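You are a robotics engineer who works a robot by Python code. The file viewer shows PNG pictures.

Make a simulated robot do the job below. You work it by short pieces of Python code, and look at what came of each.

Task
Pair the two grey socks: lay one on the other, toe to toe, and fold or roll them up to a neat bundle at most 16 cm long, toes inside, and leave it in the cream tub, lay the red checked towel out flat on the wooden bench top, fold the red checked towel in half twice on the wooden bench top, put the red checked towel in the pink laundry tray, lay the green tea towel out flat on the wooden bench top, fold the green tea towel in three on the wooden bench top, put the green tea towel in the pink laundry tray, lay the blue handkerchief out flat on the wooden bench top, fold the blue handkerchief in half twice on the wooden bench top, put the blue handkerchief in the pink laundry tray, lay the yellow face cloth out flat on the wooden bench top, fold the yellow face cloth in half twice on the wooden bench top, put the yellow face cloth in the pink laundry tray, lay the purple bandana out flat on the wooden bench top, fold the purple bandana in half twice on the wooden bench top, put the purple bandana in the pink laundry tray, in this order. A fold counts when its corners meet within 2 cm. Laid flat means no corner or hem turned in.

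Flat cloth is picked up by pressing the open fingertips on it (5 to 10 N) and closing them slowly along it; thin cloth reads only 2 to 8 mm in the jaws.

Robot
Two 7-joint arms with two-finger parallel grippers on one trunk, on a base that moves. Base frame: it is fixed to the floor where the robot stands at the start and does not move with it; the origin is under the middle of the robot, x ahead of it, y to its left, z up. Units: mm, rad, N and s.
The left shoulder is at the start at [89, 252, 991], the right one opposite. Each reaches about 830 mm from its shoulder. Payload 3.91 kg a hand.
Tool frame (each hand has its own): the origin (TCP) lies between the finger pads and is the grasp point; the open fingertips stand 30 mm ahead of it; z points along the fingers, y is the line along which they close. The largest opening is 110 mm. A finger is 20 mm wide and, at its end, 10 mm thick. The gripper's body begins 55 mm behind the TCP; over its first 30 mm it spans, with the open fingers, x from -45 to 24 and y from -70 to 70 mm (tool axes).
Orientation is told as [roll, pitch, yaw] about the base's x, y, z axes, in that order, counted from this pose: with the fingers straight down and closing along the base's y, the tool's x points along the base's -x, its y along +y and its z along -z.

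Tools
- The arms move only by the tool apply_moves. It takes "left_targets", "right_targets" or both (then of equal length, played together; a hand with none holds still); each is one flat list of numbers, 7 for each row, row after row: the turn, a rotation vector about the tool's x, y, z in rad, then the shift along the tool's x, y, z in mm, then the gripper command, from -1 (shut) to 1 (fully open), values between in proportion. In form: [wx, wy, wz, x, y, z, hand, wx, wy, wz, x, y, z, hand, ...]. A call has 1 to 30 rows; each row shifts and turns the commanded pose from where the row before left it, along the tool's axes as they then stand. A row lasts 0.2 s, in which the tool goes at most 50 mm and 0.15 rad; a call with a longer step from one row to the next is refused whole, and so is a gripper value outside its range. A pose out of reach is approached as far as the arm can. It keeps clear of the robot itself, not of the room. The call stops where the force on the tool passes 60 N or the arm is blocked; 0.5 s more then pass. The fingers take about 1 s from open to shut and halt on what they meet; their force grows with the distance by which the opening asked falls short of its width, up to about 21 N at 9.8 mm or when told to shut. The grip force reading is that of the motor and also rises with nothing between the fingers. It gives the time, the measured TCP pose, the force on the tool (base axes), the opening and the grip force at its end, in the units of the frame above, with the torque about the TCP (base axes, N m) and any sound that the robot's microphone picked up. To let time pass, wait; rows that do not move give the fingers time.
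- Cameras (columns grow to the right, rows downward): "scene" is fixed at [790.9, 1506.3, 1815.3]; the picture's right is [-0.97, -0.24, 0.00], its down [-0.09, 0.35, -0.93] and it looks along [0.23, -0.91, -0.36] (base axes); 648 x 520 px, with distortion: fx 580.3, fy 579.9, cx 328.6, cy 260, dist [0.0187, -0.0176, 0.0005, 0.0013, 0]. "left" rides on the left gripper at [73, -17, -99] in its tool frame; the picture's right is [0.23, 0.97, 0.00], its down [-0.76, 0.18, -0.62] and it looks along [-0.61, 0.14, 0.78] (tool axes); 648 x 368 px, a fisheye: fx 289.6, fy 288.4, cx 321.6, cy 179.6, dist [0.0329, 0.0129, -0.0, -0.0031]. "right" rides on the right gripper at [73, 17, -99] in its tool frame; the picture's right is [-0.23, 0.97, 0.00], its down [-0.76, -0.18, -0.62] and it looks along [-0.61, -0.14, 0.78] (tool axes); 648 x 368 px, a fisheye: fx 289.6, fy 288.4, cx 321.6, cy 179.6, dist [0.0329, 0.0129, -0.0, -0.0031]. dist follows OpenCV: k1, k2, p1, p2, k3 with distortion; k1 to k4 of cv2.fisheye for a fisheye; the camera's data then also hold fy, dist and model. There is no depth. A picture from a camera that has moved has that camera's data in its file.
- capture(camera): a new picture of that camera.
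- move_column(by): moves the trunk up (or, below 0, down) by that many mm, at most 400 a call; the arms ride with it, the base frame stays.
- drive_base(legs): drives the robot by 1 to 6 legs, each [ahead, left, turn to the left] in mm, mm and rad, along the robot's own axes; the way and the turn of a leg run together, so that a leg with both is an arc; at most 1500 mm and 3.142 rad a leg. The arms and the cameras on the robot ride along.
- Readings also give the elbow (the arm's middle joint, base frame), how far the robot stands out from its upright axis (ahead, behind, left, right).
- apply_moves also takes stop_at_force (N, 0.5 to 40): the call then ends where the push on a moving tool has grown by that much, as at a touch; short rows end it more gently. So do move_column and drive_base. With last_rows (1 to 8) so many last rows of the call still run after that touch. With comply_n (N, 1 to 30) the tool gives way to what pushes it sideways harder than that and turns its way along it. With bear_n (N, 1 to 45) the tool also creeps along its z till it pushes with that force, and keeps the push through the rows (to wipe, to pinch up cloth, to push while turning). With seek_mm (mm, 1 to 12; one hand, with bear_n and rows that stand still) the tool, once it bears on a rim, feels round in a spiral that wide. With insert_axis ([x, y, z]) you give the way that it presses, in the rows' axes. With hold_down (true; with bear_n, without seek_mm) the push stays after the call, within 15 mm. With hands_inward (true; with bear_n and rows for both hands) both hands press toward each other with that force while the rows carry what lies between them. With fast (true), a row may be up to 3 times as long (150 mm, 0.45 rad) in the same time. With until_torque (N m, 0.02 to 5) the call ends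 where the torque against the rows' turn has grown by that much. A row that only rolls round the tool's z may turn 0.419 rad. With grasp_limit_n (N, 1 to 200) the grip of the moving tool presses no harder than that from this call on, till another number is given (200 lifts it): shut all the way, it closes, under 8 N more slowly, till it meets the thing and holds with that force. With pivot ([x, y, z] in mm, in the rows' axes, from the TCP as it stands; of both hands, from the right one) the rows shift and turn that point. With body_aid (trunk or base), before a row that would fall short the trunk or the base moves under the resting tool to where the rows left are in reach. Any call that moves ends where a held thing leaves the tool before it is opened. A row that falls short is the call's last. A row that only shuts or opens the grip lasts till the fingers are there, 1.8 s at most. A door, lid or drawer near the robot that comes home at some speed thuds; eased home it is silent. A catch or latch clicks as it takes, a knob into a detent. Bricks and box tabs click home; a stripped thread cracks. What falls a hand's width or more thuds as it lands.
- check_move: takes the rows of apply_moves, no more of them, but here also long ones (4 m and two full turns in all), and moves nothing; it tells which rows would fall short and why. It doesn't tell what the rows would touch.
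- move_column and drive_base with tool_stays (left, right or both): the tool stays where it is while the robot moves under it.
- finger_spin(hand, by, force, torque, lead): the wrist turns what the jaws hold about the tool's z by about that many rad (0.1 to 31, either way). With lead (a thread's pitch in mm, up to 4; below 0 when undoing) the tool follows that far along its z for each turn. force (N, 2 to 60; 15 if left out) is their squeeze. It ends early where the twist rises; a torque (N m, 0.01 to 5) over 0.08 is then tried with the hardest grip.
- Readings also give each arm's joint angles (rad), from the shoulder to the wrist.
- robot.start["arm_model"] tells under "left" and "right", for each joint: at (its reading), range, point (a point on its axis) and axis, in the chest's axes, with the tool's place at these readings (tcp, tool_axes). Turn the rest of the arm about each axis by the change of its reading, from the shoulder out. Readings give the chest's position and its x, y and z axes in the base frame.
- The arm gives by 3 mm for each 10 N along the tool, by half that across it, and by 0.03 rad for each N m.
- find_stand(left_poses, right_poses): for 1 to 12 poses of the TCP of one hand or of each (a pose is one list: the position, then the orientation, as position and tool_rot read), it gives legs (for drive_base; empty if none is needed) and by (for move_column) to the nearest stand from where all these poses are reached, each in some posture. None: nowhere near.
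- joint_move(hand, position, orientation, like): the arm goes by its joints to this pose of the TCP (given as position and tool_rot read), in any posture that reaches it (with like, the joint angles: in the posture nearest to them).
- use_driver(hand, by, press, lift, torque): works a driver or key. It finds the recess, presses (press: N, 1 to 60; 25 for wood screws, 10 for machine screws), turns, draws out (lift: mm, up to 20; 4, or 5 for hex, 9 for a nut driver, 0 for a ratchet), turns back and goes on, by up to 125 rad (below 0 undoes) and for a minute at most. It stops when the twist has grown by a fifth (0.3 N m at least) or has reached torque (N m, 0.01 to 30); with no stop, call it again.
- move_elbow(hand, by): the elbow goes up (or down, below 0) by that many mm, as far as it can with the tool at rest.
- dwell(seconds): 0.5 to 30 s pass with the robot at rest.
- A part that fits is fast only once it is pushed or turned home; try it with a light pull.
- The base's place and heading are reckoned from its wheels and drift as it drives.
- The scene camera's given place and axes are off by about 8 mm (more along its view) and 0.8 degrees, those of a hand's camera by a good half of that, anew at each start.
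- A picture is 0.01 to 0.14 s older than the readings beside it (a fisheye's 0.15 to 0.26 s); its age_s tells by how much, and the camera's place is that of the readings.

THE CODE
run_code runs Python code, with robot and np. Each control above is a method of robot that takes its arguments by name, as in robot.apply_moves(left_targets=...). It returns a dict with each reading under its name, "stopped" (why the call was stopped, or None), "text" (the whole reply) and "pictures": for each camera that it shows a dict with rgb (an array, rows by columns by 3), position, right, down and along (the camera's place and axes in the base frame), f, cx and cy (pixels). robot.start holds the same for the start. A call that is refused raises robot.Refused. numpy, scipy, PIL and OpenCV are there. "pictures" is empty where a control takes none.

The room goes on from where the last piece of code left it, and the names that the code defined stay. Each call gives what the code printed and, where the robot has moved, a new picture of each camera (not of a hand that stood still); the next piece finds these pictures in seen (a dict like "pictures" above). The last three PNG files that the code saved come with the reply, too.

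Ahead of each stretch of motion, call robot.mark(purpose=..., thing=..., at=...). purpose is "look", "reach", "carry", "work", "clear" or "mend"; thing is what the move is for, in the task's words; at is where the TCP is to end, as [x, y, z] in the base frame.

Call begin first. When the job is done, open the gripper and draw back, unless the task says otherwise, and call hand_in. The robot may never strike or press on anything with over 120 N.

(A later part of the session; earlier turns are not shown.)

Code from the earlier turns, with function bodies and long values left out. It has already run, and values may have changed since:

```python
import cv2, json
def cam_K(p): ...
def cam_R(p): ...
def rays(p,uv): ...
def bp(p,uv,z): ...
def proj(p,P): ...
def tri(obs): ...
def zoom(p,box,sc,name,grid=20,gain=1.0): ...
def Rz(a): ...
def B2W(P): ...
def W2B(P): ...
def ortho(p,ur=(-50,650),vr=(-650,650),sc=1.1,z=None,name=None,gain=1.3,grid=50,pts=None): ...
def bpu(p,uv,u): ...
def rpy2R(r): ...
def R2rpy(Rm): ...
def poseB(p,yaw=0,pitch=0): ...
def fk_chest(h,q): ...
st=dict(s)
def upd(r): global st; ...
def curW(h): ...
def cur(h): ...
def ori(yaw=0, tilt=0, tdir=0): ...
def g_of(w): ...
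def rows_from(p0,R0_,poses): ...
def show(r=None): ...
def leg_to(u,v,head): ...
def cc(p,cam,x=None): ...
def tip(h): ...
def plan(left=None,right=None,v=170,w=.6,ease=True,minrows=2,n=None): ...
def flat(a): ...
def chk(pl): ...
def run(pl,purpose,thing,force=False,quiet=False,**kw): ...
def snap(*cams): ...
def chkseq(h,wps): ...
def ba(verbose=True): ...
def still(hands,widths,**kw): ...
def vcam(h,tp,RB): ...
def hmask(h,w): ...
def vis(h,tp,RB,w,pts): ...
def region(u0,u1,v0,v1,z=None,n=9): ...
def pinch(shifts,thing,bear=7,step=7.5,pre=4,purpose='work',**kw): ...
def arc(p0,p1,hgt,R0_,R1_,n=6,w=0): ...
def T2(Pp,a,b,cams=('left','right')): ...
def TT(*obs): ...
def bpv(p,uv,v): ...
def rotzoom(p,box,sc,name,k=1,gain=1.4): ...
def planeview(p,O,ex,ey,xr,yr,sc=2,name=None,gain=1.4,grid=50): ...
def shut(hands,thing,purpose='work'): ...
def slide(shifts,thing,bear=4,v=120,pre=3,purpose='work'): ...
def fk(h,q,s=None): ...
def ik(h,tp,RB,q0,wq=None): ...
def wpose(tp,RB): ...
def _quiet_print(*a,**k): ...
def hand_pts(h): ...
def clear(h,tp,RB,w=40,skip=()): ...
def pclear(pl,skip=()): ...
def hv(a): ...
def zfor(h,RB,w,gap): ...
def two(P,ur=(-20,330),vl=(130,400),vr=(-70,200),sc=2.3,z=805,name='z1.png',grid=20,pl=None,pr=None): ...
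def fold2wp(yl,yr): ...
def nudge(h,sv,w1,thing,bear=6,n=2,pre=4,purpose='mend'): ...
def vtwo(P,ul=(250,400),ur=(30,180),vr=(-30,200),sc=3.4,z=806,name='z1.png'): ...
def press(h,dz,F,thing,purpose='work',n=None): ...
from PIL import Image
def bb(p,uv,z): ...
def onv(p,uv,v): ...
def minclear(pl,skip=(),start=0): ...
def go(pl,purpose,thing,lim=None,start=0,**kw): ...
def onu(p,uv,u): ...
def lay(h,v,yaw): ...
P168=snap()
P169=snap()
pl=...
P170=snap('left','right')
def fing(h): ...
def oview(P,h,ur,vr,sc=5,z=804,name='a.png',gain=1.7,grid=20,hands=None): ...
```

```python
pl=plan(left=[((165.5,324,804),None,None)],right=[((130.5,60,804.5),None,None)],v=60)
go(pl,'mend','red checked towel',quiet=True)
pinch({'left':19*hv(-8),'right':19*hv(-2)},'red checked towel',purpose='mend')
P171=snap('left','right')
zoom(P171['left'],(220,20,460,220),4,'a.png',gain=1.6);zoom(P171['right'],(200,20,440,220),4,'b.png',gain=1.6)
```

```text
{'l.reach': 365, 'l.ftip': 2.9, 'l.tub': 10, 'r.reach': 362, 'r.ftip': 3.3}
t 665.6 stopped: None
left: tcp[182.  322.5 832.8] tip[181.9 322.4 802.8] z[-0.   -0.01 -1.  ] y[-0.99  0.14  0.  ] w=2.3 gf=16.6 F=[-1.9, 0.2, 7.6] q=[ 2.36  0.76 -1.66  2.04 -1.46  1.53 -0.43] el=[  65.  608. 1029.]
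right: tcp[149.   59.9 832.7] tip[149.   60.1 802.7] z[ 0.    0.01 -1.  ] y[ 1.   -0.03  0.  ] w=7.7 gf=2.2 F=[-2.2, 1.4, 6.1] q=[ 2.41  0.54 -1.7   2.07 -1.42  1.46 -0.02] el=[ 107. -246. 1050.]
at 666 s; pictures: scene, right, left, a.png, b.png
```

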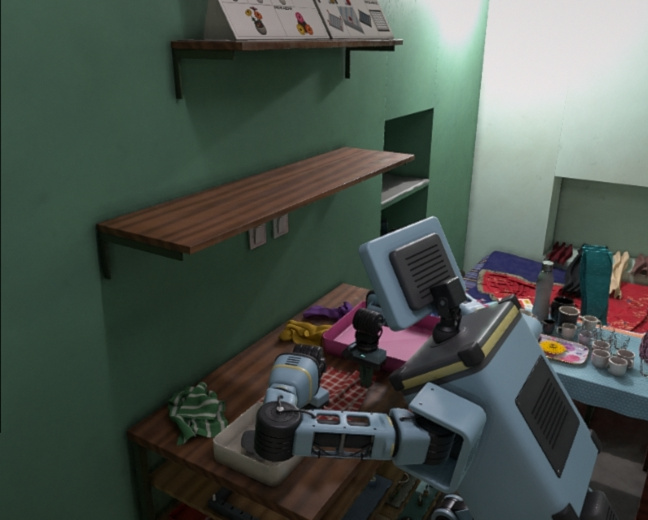

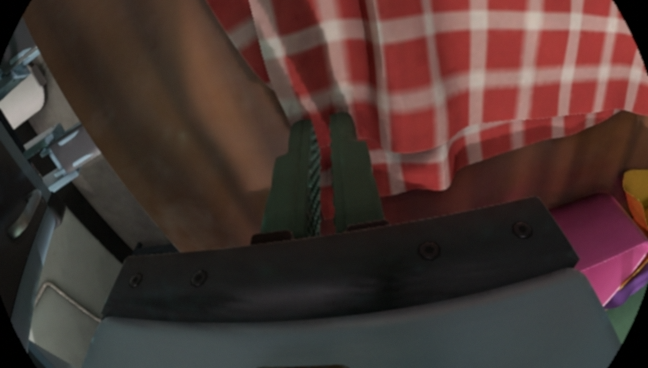

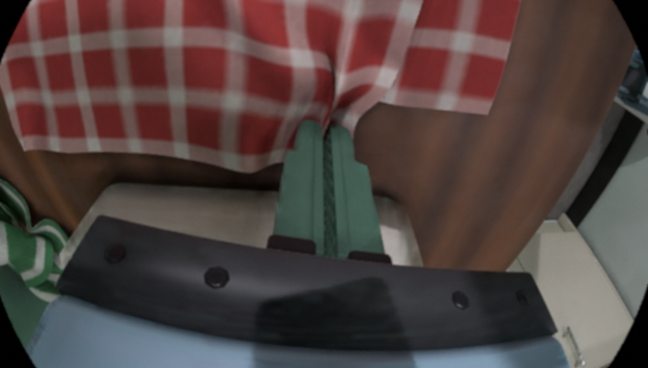

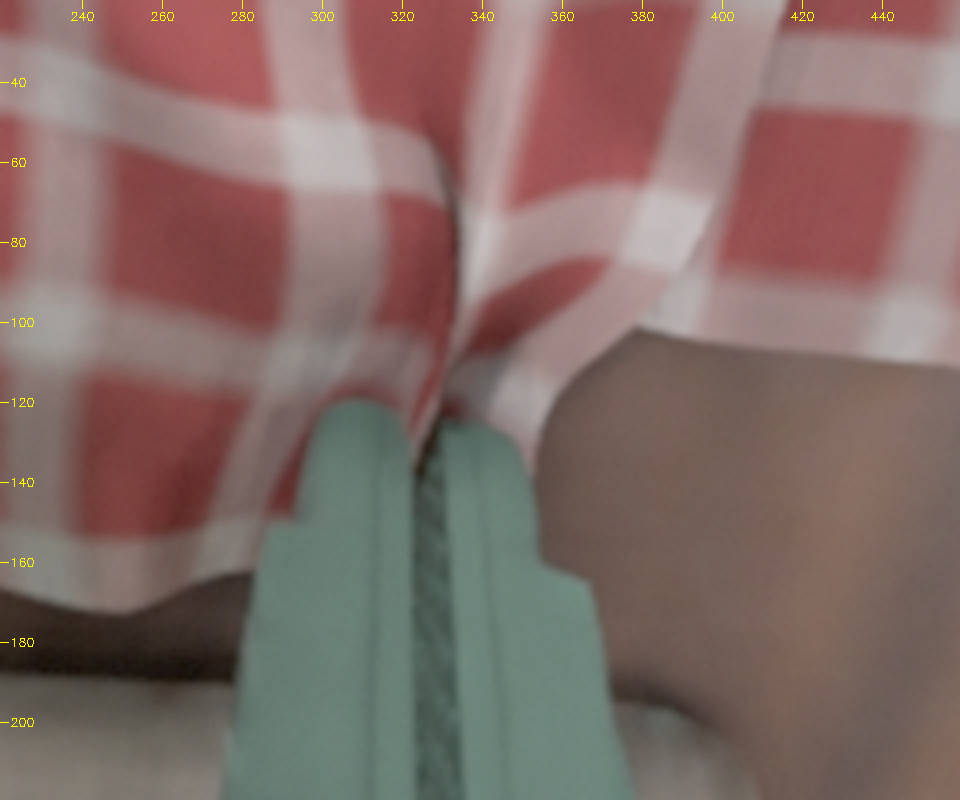

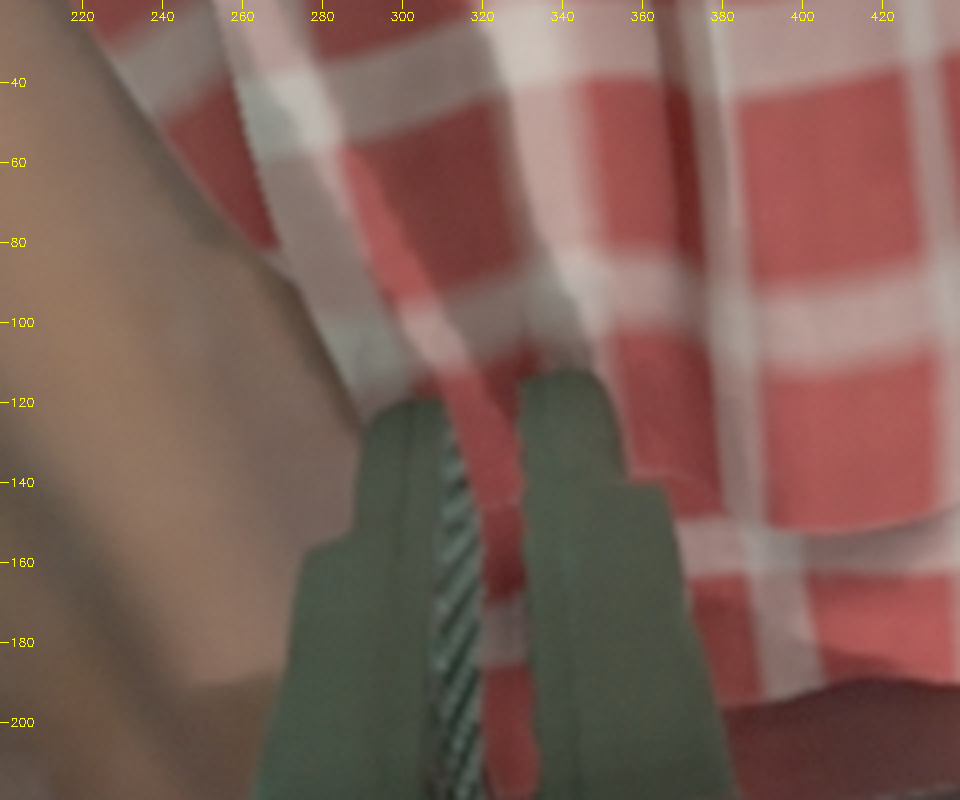

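```python
P172=snap()
r=robot.capture(camera='right');print({k:r[k] for k in r if 'width' in k or 'force' in k})
oview(P172,'right',(70,400),(-20,160),3.3,name='a.png',grid=50)
oview(P172,'left',(70,400),(200,380),3.3,name='b.png',grid=50)
ortho(cc(P172['scene'],'scene'),(0,450),(-50,420),2,name='c.png',gain=1.5);
```

```text
{}
at 666 s; pictures: a.png, b.png, c.png
```

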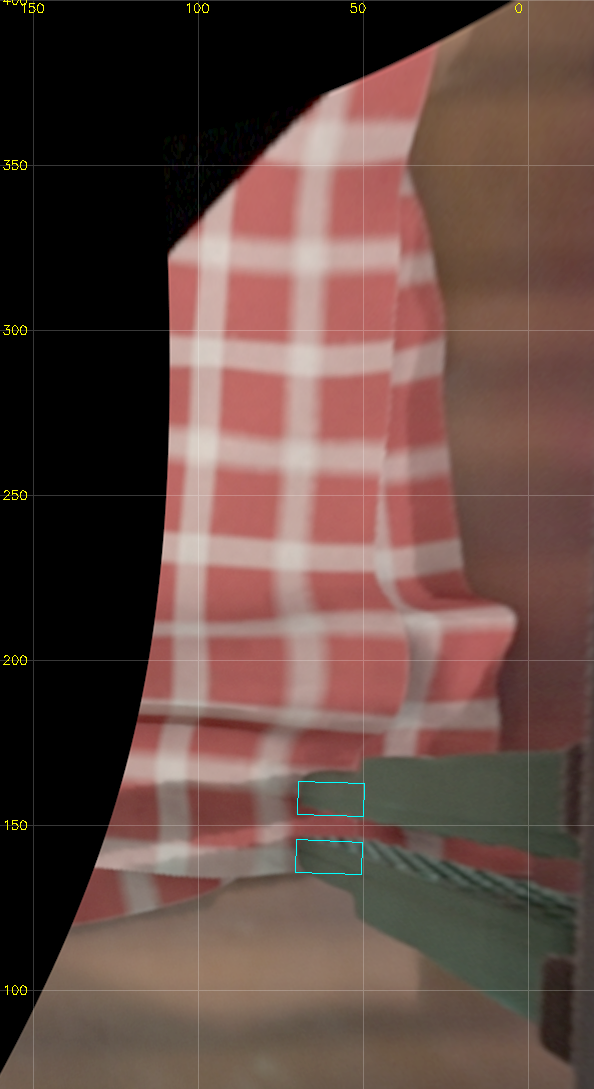

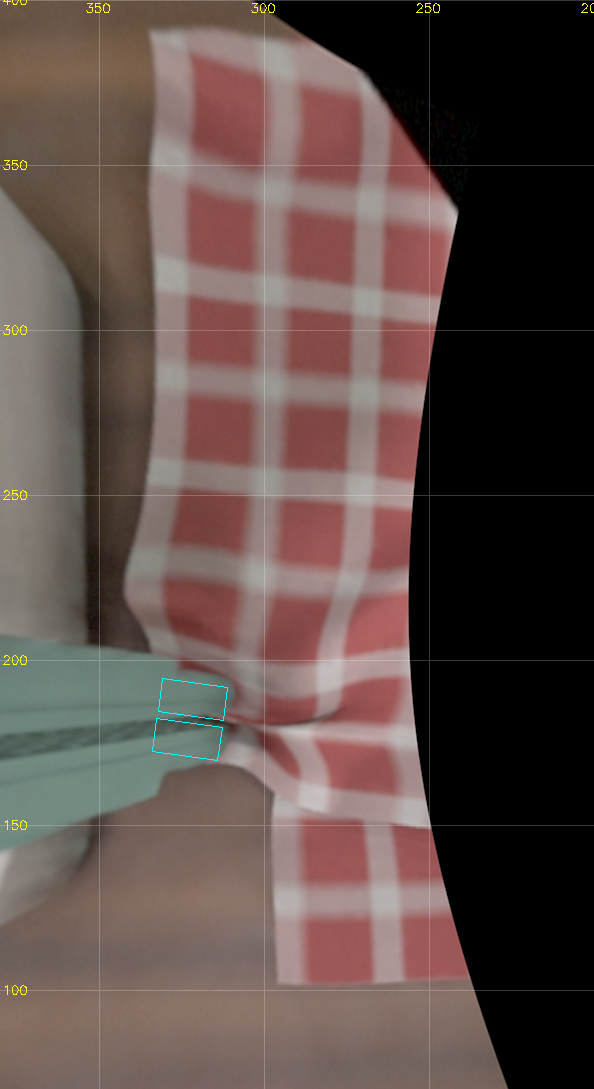

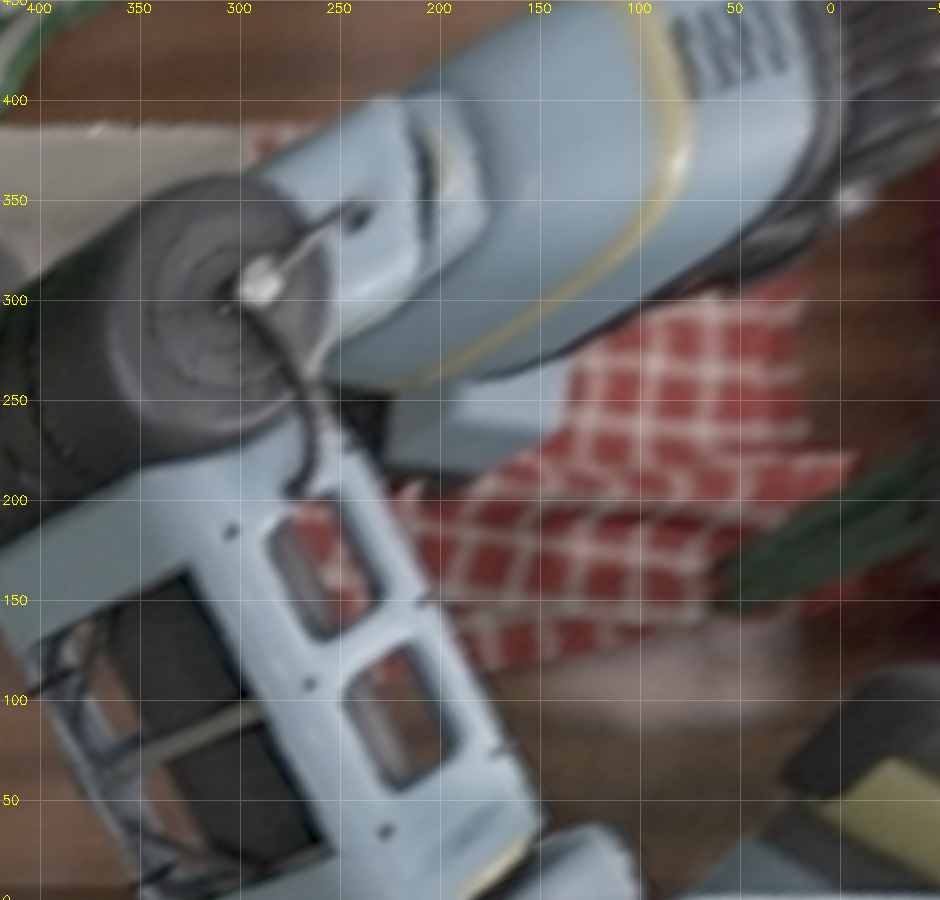

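```python
pl=plan(right=[((147,59,812),None,12),((150,50,860),ori(-92,8,90),40),((200,25,920),ori(-91,40,90),60),((270,25,945),ori(-90,75,90),70)],
        left=[((182,322,806),None,None),((195,320,860),ori(84,5,0),None),((260,312,1010),ori(88,25,0),None),((325,300,1160),ori(90,55,0),None)],v=170,w=.55)
go(pl,'mend','red checked towel')
P173=snap()
zoom(P173['right'],(120,0,560,260),2.3,'a.png',gain=1.3)
zoom(P173['scene'],(230,230,400,450),4.5,'b.png',gain=1.4)
```

```text
{'l.reach': 456, 'l.ftip': 2.6, 'l.tub': 14, 'r.reach': 466, 'r.ftip': 5.6}
rows 15
t 669.3 stopped: None
left: tcp[ 302.8  299.9 1173.4] tip[ 327.3  299.9 1156.1] z[ 0.82  0.   -0.58] y[-0.58 -0.   -0.82] w=2.3 gf=16.7 F=[-0.2, -0.6, 0.2] q=[ 2.72  0.59 -1.34  1.74 -1.92  1.61 -0.47] el=[  57.  561. 1150.]
right: tcp[272.3  -4.9 951.1] tip[272.3  24.1 943.2] z[ 0.    0.97 -0.26] y[ 1. -0.  0.] w=69.6 gf=0.1 F=[-0.3, 0.1, -0.9] q=[ 1.91  0.95 -1.15  1.69 -0.62  0.98 -1.14] el=[  19. -359.  946.]
at 670 s; pictures: scene, right, left, a.png, b.png
```

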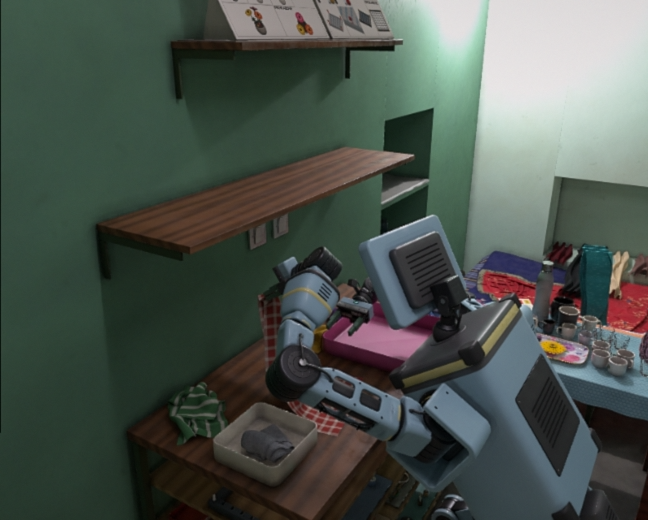

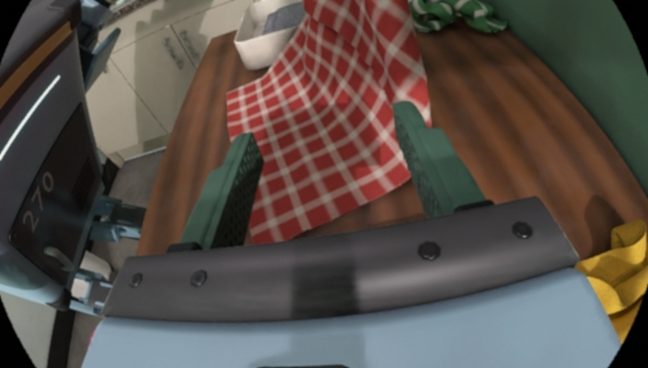

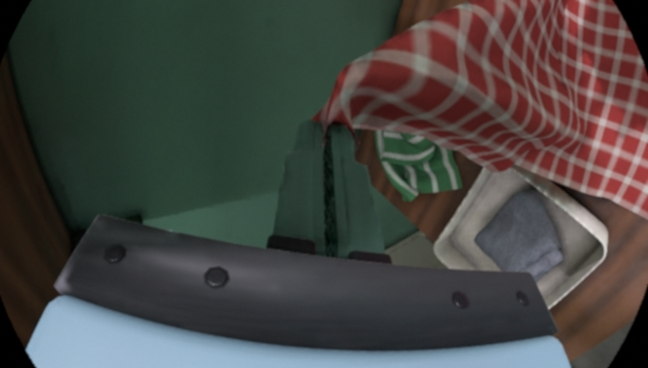

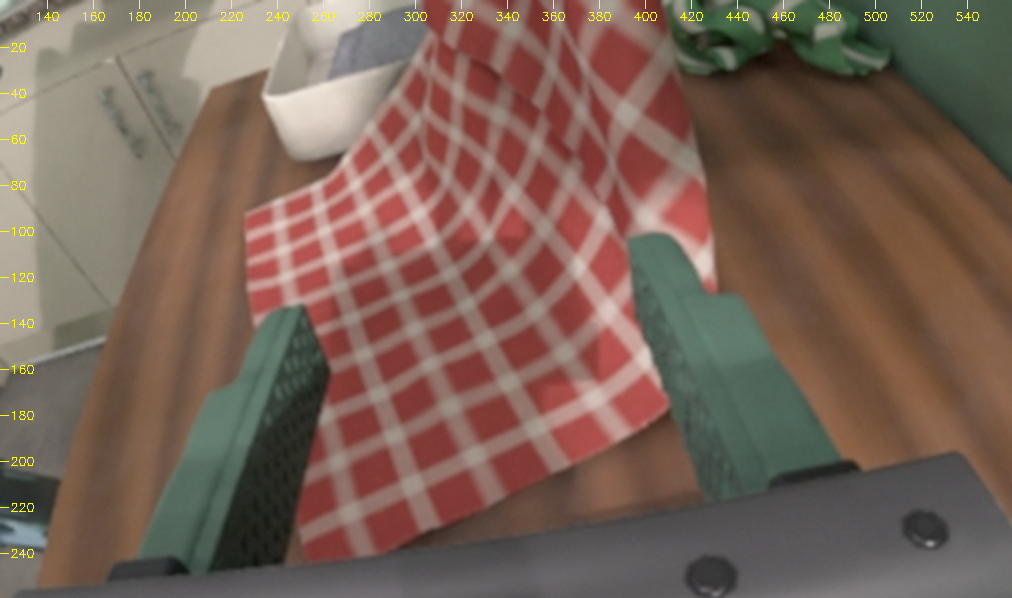

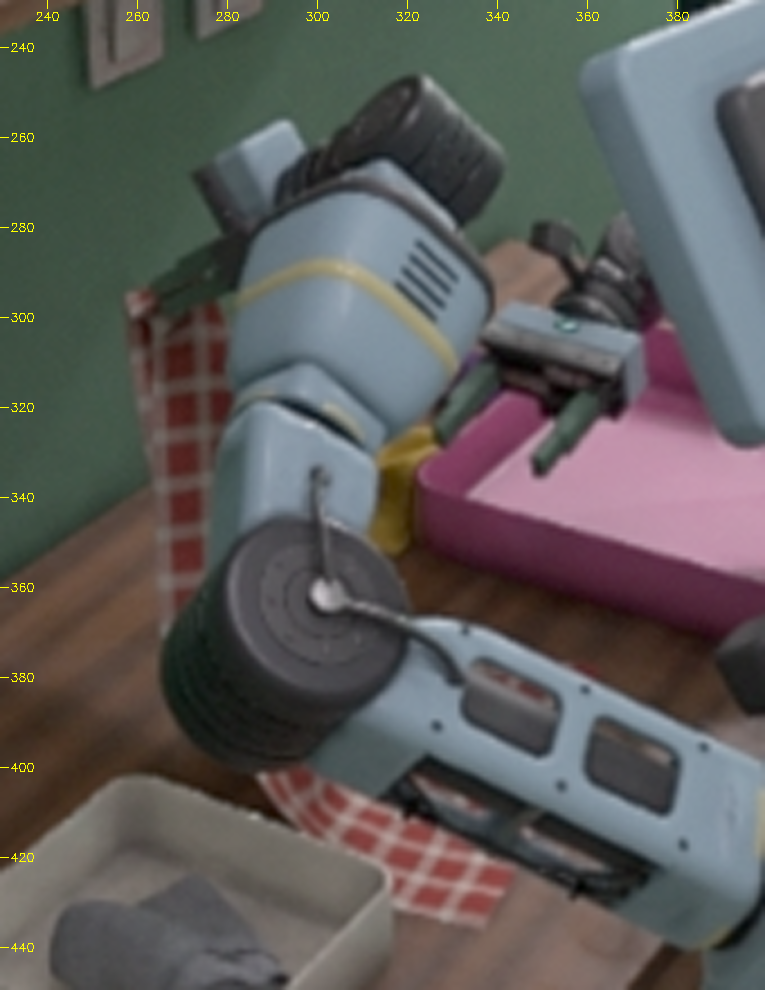

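```python
pl=plan(right=[((305,5,1000),ori(-90,92,90),70)],v=150,w=.5)
go(pl,'mend','red checked towel')
P174=snap()
zoom(P174['right'],(120,0,560,260),2.3,'a.png',gain=1.3)
```

```text
{'r.reach': 506}
rows 5
t 671.1 stopped: None
left: tcp[ 302.9  300.  1173.2] tip[ 327.4  300.  1155.9] z[ 0.82  0.   -0.58] y[-0.58 -0.   -0.82] w=2.3 gf=17.2 F=[-0.6, 0.1, -0.9] q=[ 2.72  0.59 -1.34  1.74 -1.92  1.61 -0.47] el=[  57.  561. 1150.]
right: tcp[305.4 -25.9 998.2] tip[305.3   4.1 999.2] z[-0.    1.    0.03] y[1. 0. 0.] w=69.6 gf=0.0 F=[0.0, -0.1, 0.1] q=[ 1.81  0.87 -0.98  1.5  -0.39  1.06 -1.29] el=[  32. -343.  924.]
at 671 s; pictures: scene, right, a.png
```

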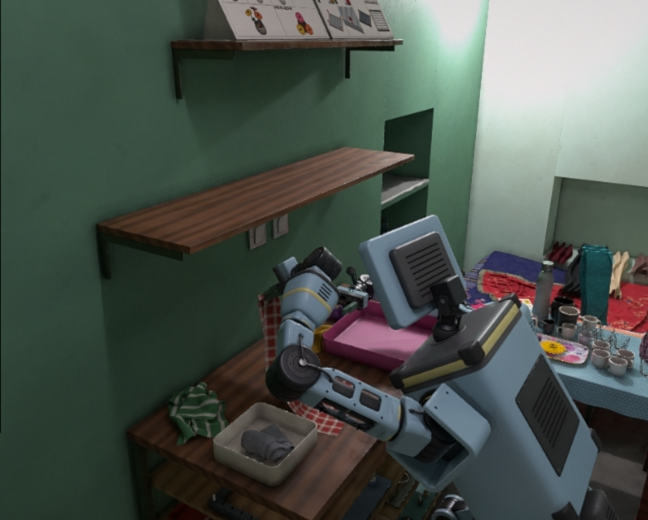

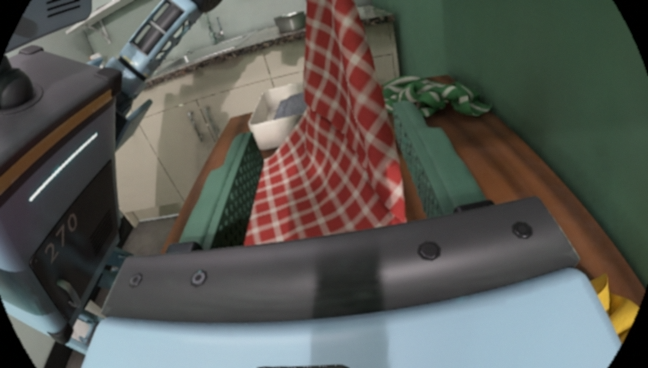

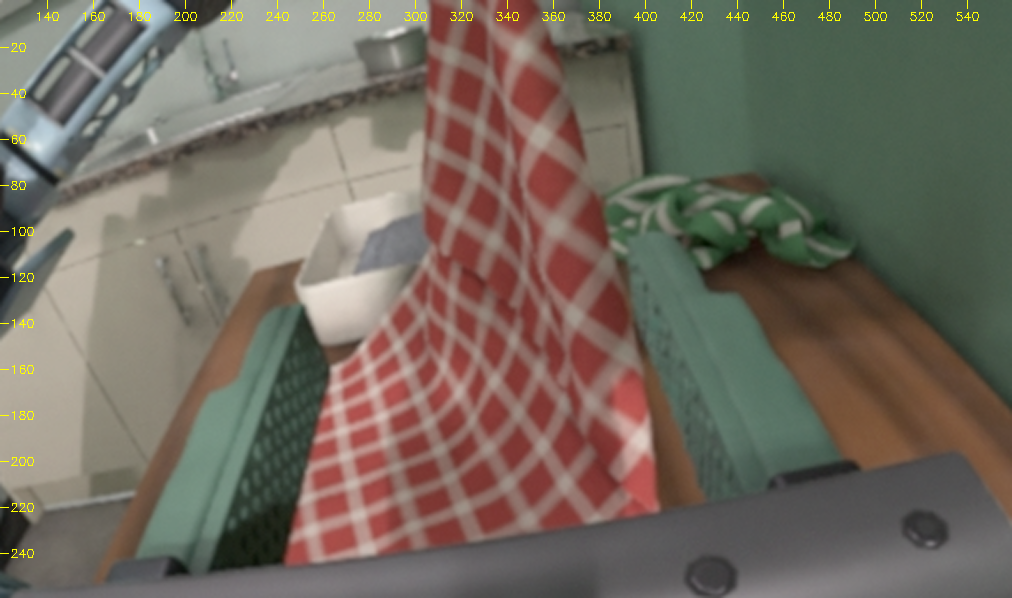

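```python
zoom(P174['right'],(270,0,430,230),4.6,'a.png',gain=1.3)
zoom(P173['right'],(280,0,450,190),5,'b.png',gain=1.3)
zoom(P174['left'],(300,0,648,230),3.2,'c.png',gain=1.4)
```

```text
at 671 s; pictures: a.png, b.png, c.png
```

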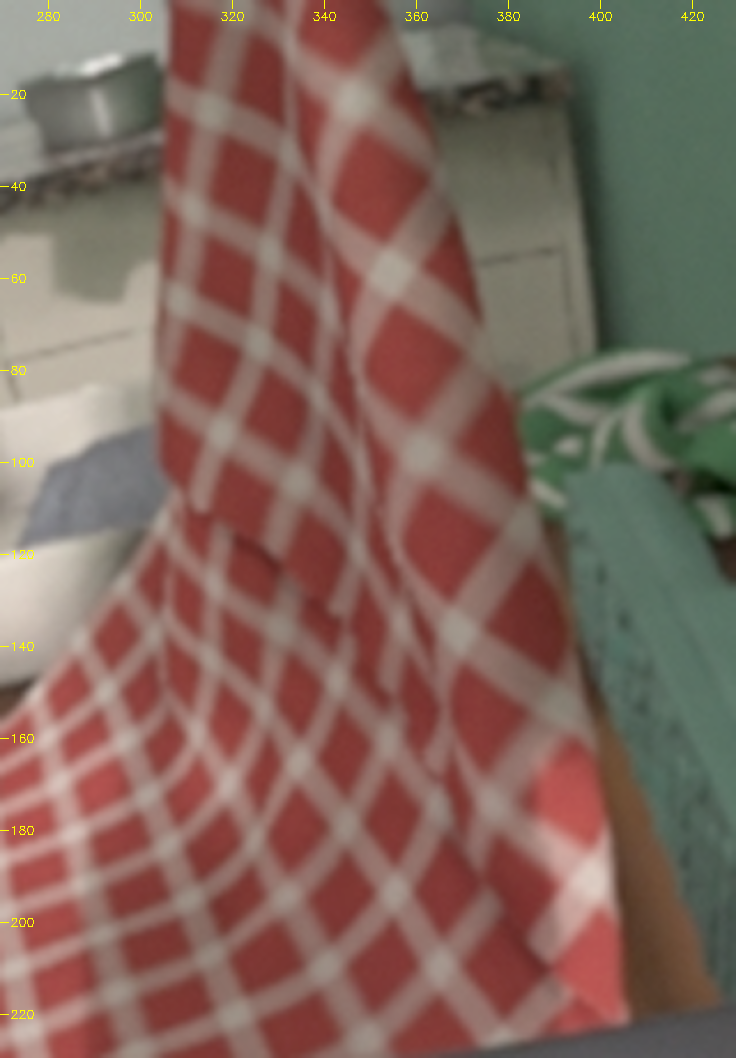

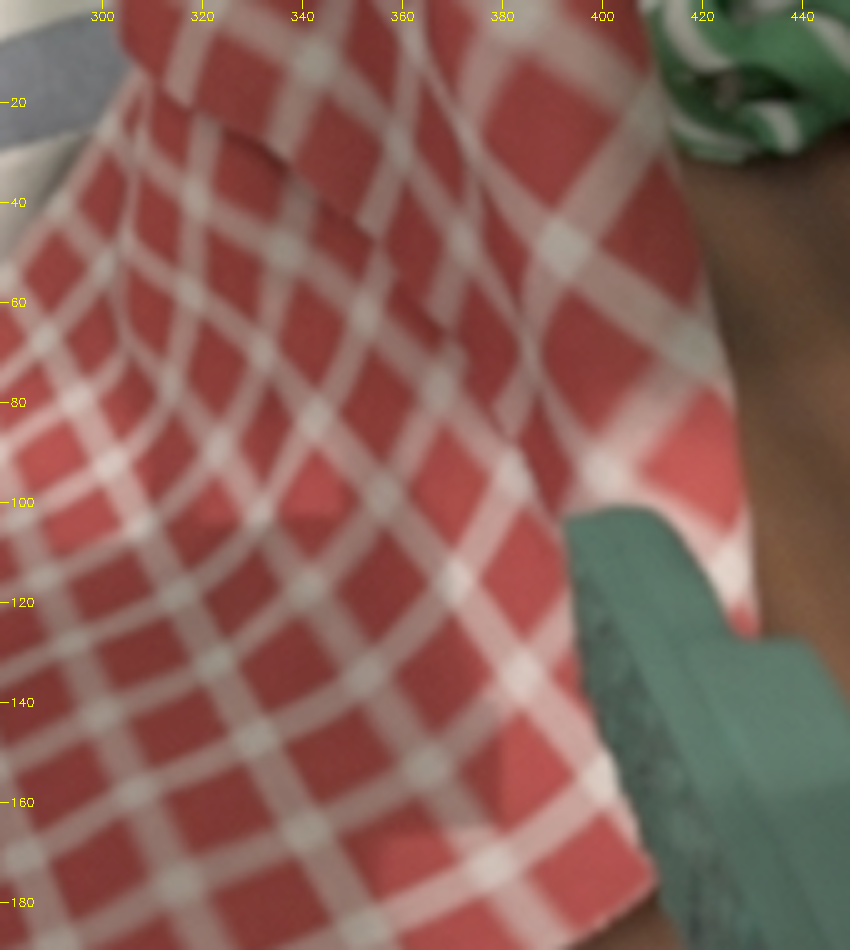

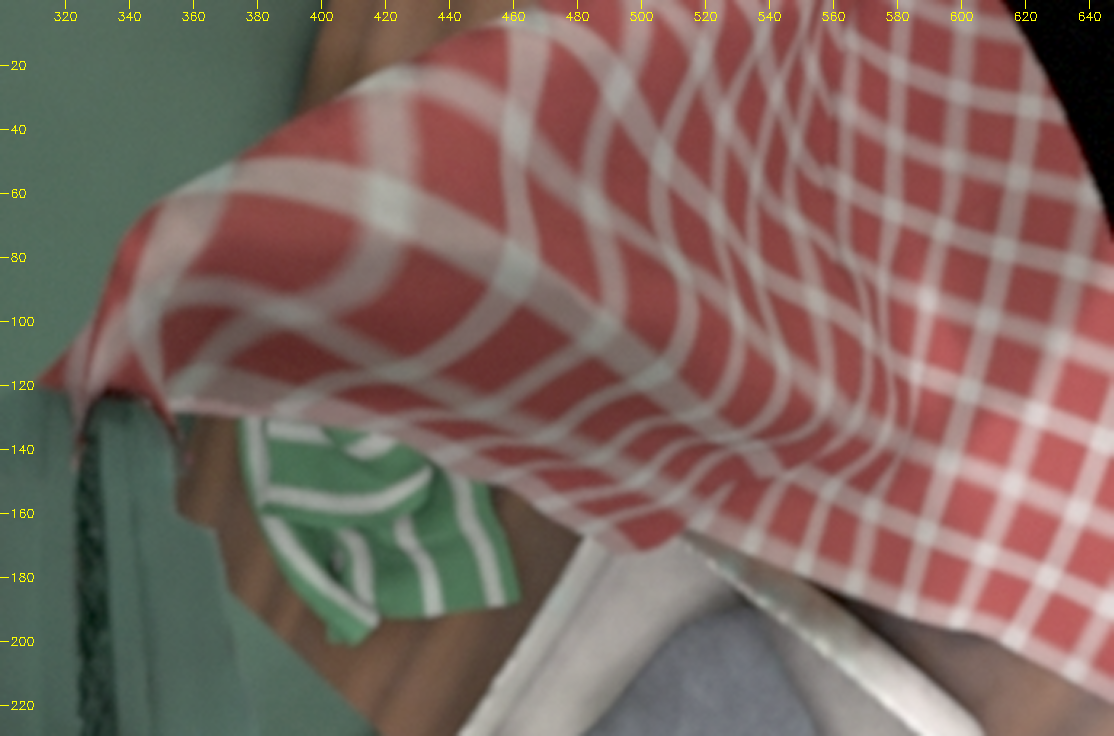

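```python
print(TT((P174['right'],'right',(304,100)),(P173['right'],'right',(304,8)),(P174['left'],'left',(494,171))))
print(TT((P174['right'],'right',(312,111)),(P173['right'],'right',(315,20))))
print(TT((P174['right'],'right',(329,124)),(P173['right'],'right',(335,31))))
print(TT((P174['right'],'right',(344,134)),(P173['right'],'right',(353,46))))
print(TT((P174['right'],'right',(361,98)),(P173['right'],'right',(385,2))))
print(TT((P174['right'],'right',(368,136)),(P173['right'],'right',(392,49))))
print(TT((P174['right'],'right',(377,174)),(P173['right'],'right',(400,94))))
ortho(cc(P173['right'],'right'),(50,420),(-30,400),2.2,z=803,name='a.png',gain=1.5);
```

```text
(array([266., 351., 899.]), [21.1, 14.4, 35.3])
(array([270., 234., 917.]), [1.1, 1.1])
(array([289., 223., 901.]), [1.2, 1.2])
(array([305., 227., 878.]), [0.7, 0.7])
(array([334., 156., 953.]), [1.2, 1.2])
(array([333., 144., 914.]), [1.4, 1.4])
(array([336., 134., 870.]), [1.2, 1.2])
at 671 s; pictures: a.png
```

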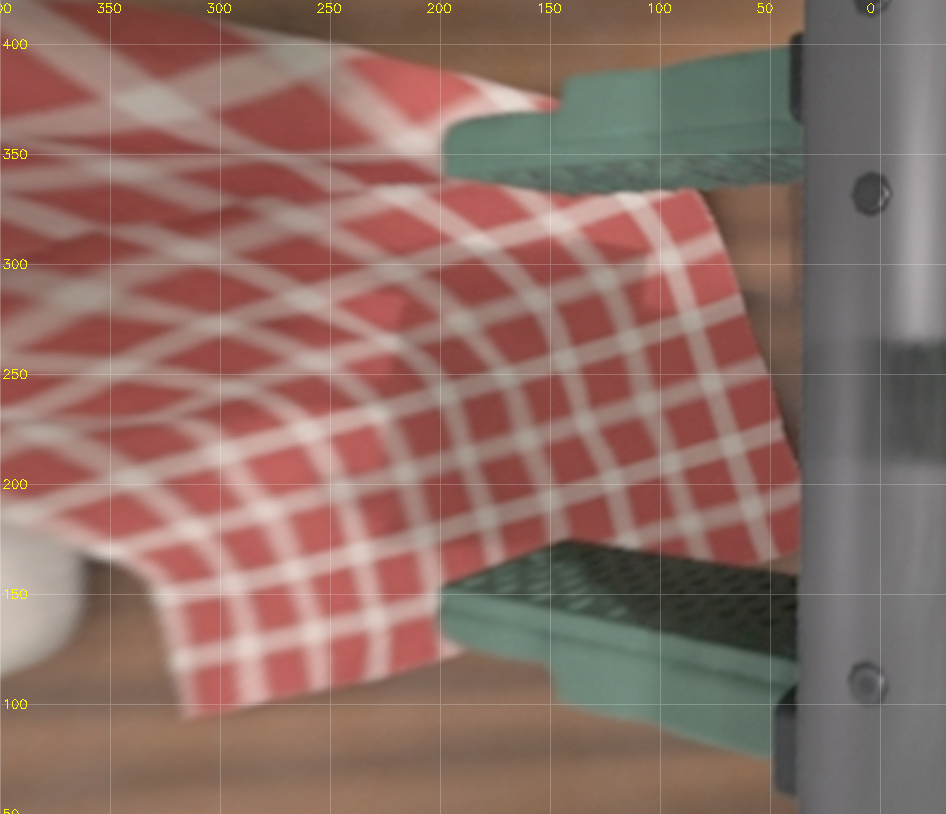

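```python
pl=plan(left=[((395,295,1010),ori(90,45,0),None),((470,285,835),ori(90,32,0),None)],
        right=[((250,25,960),ori(-86,50,90),55),((185,50,890),ori(-77),40)],v=190,w=.6)
go(pl,'mend','red checked towel',quiet=True)
robot.mark(purpose='clear',thing='red checked towel',at=flat(curW('left')[0]))
still(['left'],[16,34])
pl=plan(left=[((455,285,885),ori(90,28,0),40),((300,285,915),ori(96,10,0),40),((135,295,885),ori(103),40)],v=220,w=.6)
go(pl,'reach','red checked towel')
P175=snap()
oview(P175,'left',(50,330),(220,400),3.5,z=802,name='a.png',grid=20);oview(P175,'right',(100,380),(-30,150),3.5,z=802,name='b.png')
```

```text
{'l.reach': 555, 'l.ftip': 28.7, 'l.tub': 34, 'r.reach': 505}
t 676.0 stopped: None
left: tcp[453.7 286.5 860.4] tip[469.6 286.6 834.9] z[ 0.53  0.   -0.85] y[-0.85  0.   -0.53] w=34.0 gf=0.0 F=[0.2, 0.1, 0.1] q=[ 2.24  0.37 -1.55  1.22 -1.98  1.25 -0.67] el=[ 126.  491. 1006.]
right: tcp[183.8  51.5 919.7] tip[183.5  51.6 889.7] z[-0.01  0.   -1.  ] y[ 0.98  0.22 -0.01] w=40.1 gf=0.1 F=[-0.2, 0.1, -1.4] q=[ 2.53  0.52 -1.61  1.89 -1.25  1.6  -0.43] el=[  93. -241. 1092.]
{'l.reach': 560, 'l.ftip': 32.7, 'l.tub': 39}
rows 11
t 678.7 stopped: None
left: tcp[136.5 297.  914. ] tip[136.6 296.9 884. ] z[ 0. -0. -1.] y[-0.97 -0.23 -0.  ] w=40.6 gf=0.2 F=[-0.2, -0.4, 0.1] q=[ 2.35  0.7  -1.37  2.14 -1.31  1.75  0.13] el=[  78.  595. 1041.]
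right: tcp[183.4  51.6 920.1] tip[183.2  51.6 890.1] z[-0.01  0.   -1.  ] y[ 0.98  0.22 -0.01] w=40.1 gf=0.1 F=[0.8, 0.2, -0.8] q=[ 2.53  0.52 -1.61  1.89 -1.25  1.61 -0.42] el=[  93. -241. 1092.]
at 679 s; pictures: scene, right, left, a.png, b.png
```

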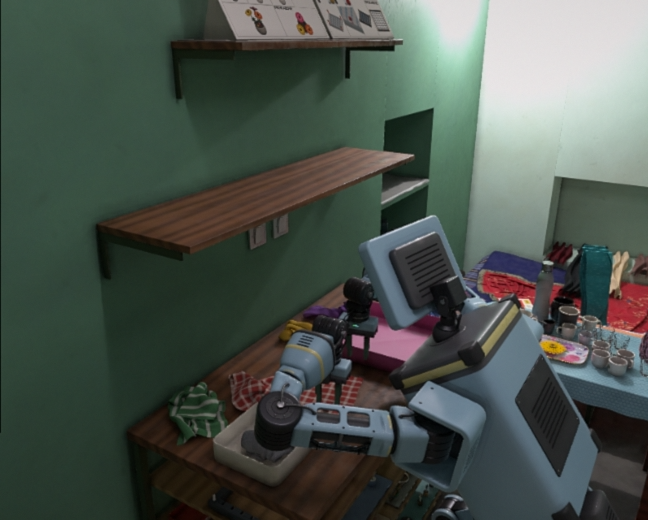

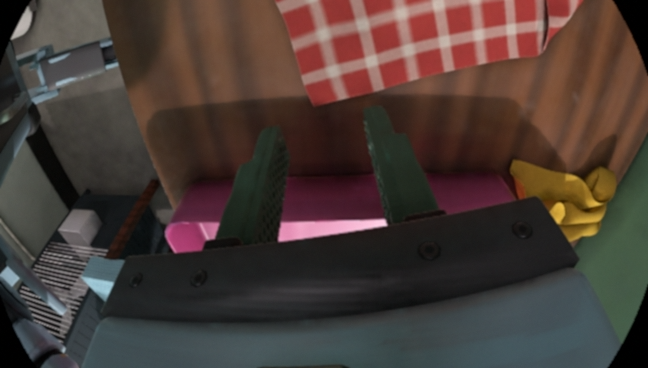

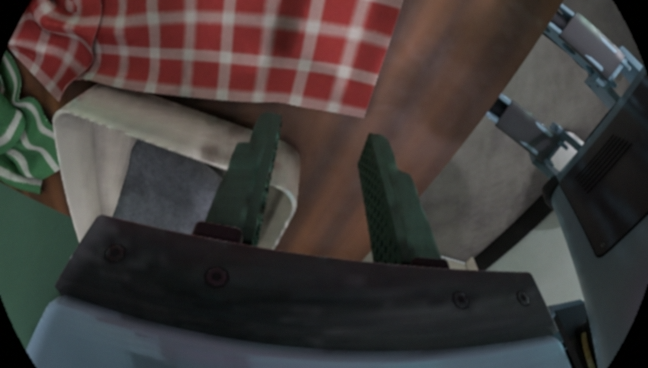

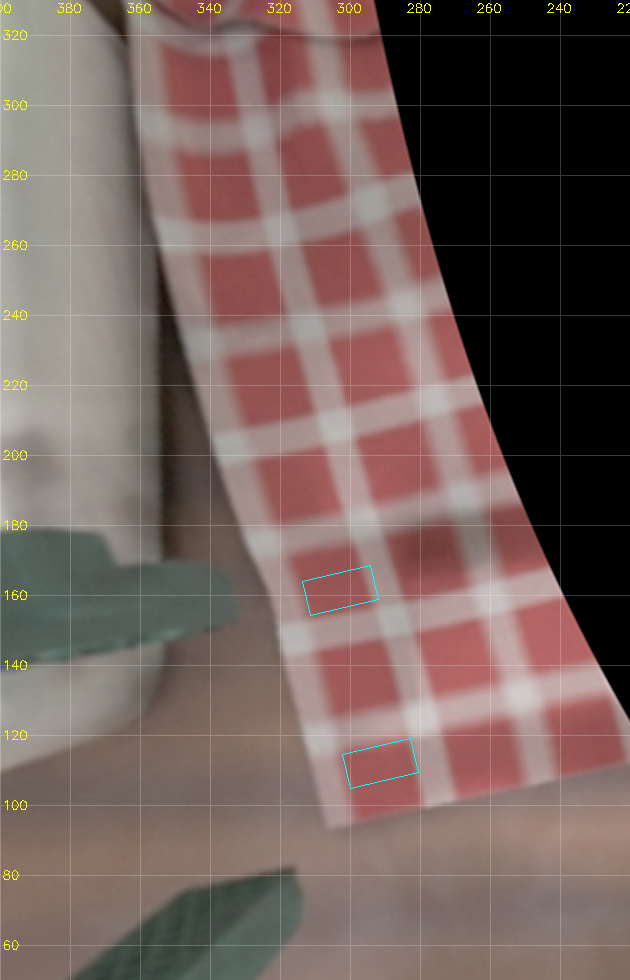

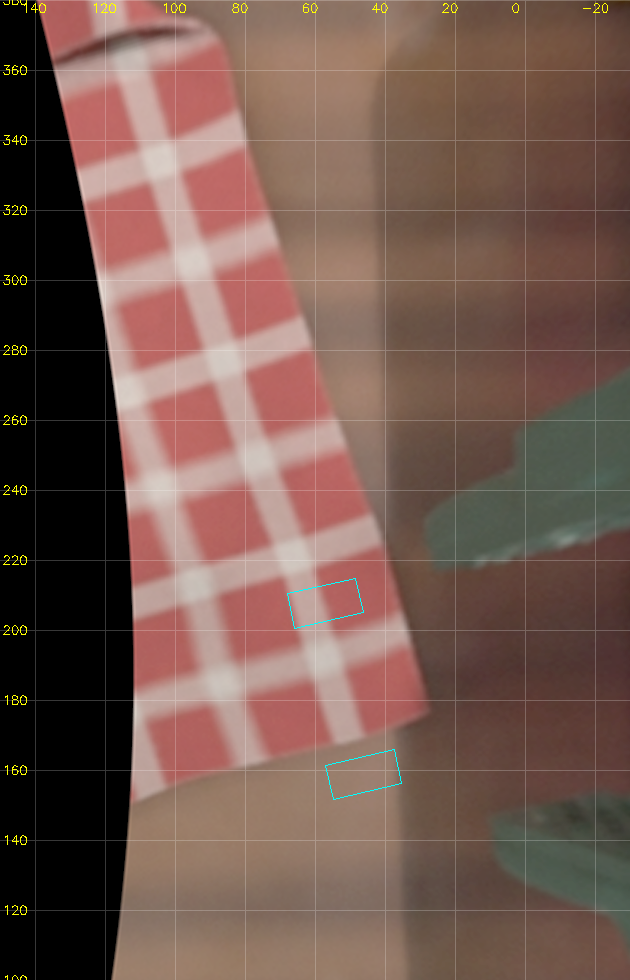

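```python
def corner_pt(c,head,side,w=36,inset=15):
    p=np.array([c[0],c[1],0.])+inset*hv(head+90*side)+(10+w/2)*hv(head);return p
a=corner_pt((93,306),14,-1);b=corner_pt((177,27),17.5,1);print(a,b)
pl=plan(left=[(a+[0,0,830],ori(104),36),(a+[0,0,803.5],ori(104),36)],right=[(b+[0,0,830],ori(-72.5),36),(b+[0,0,803.5],ori(-72.5),36)],v=110,w=.5)
go(pl,'reach','red checked towel',quiet=True)
pinch({'left':18*hv(14),'right':18*hv(17.5)},'red checked towel',purpose='reach')
P176=snap('left','right')
zoom(P176['left'],(220,20,460,220),4,'a.png',gain=1.6);zoom(P176['right'],(200,20,440,220),4,'b.png',gain=1.6)
```

```text
[123.79710877 298.21937718   0.        ] [199.19348763  49.72551665   0.        ]
{'l.reach': 355, 'l.ftip': 2.5, 'l.tub': 20, 'r.reach': 423, 'r.ftip': 2.5, 'r.trayL': 43}
t 682.7 stopped: None
left: tcp[140.4 300.1 831.4] tip[140.5 300.2 801.4] z[ 0.  0. -1.] y[-0.97 -0.24 -0.  ] w=11.4 gf=21.1 F=[-2.0, -0.7, 7.0] q=[ 2.22  0.73 -1.49  2.18 -1.51  1.64  0.12] el=[ 75. 600. 998.]
right: tcp[217.1  56.1 832.3] tip[217.1  56.1 802.3] z[ 0.  0. -1.] y[0.95 0.3  0.  ] w=2.6 gf=20.9 F=[-1.8, 0.3, 5.3] q=[ 2.38  0.49 -1.7   1.82 -1.43  1.49 -0.56] el=[ 111. -233. 1044.]
at 683 s; pictures: scene, right, left, a.png, b.png
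```

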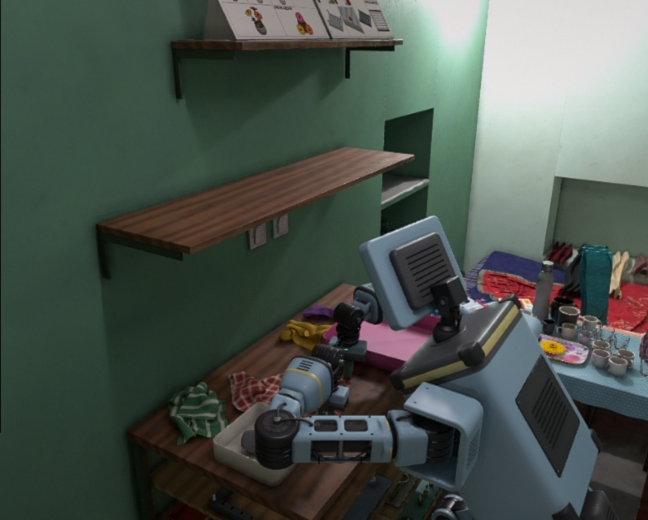

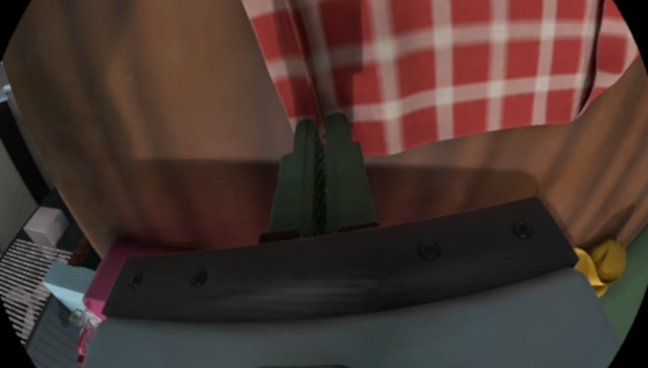

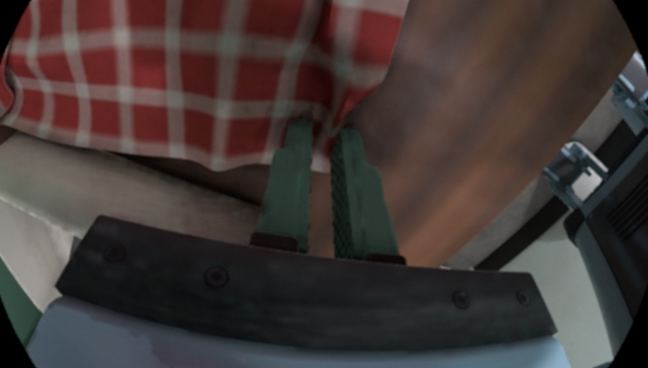

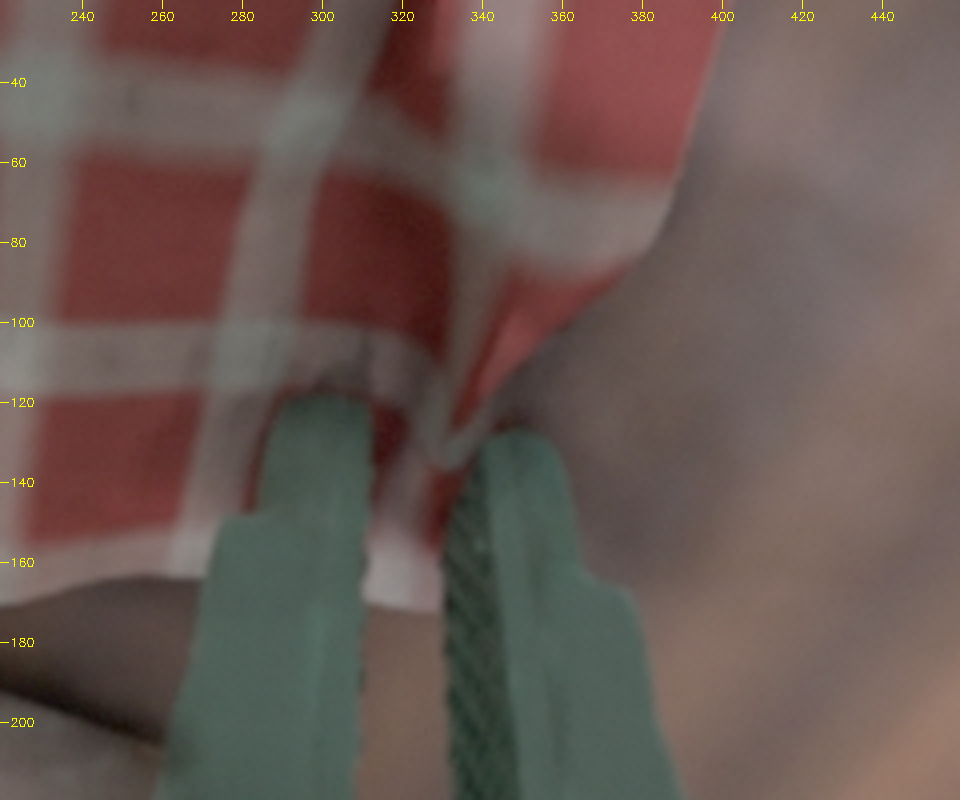

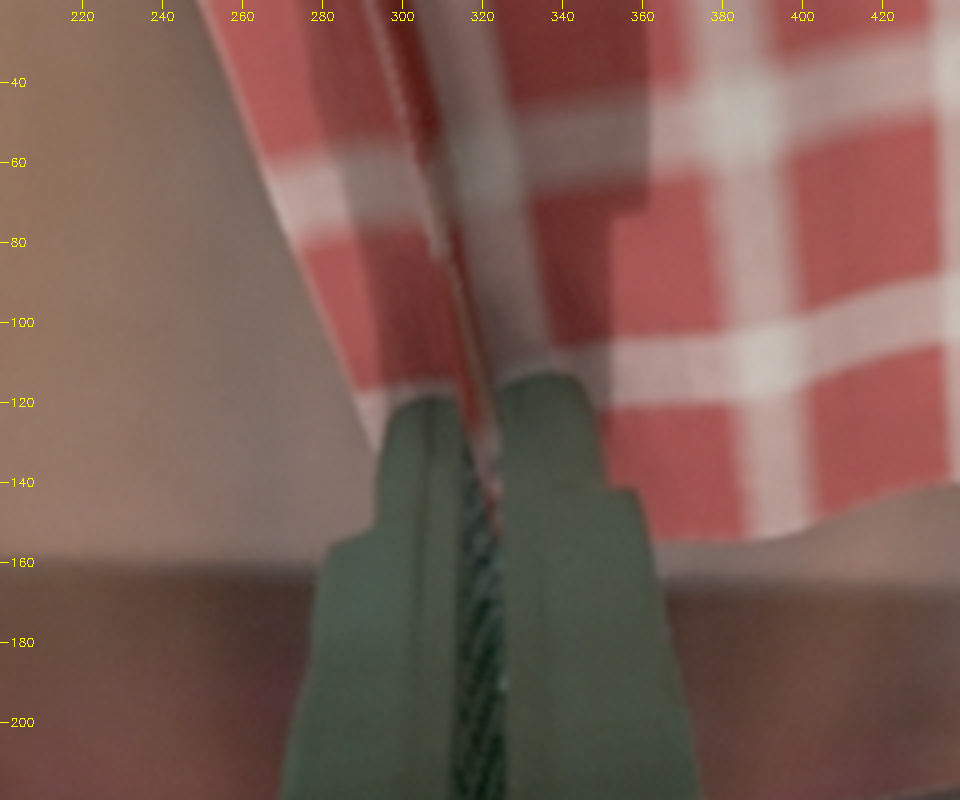

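```python
def ease(hands,dz=2.2,thing='red checked towel'):
    robot.mark(purpose='reach',thing=thing,at=flat(B2W(cur(hands[0])[0]+[0,0,dz])))
    a={}
    for h in hands:
        d=cur(h)[1].T@np.array([0,0,dz/2]);a[h+'_targets']=flat([[0,0,0,*d,-1]]*2+[[0]*6+[-1]])
    upd(robot.apply_moves(**a));show()
ease(['left'])
P177=snap('left')
zoom(P177['left'],(220,20,460,220),4,'a.png',gain=1.6)
```

```text
t 683.6 stopped: None
left: tcp[139.6 300.3 831.4] tip[139.7 300.4 801.4] z[ 0.  0. -1.] y[-0.97 -0.24 -0.  ] w=10.8 gf=20.2 F=[-0.4, -0.6, 1.1] q=[ 2.22  0.73 -1.49  2.18 -1.51  1.64  0.12] el=[ 75. 600. 998.]
right: tcp[217.4  56.1 832.2] tip[217.4  56.2 802.2] z[-0.  0. -1.] y[0.95 0.3  0.  ] w=2.6 gf=21.1 F=[-0.9, 0.7, 6.6] q=[ 2.38  0.49 -1.7   1.83 -1.43  1.49 -0.56] el=[ 111. -233. 1044.]
at 684 s; pictures: scene, a.png
```

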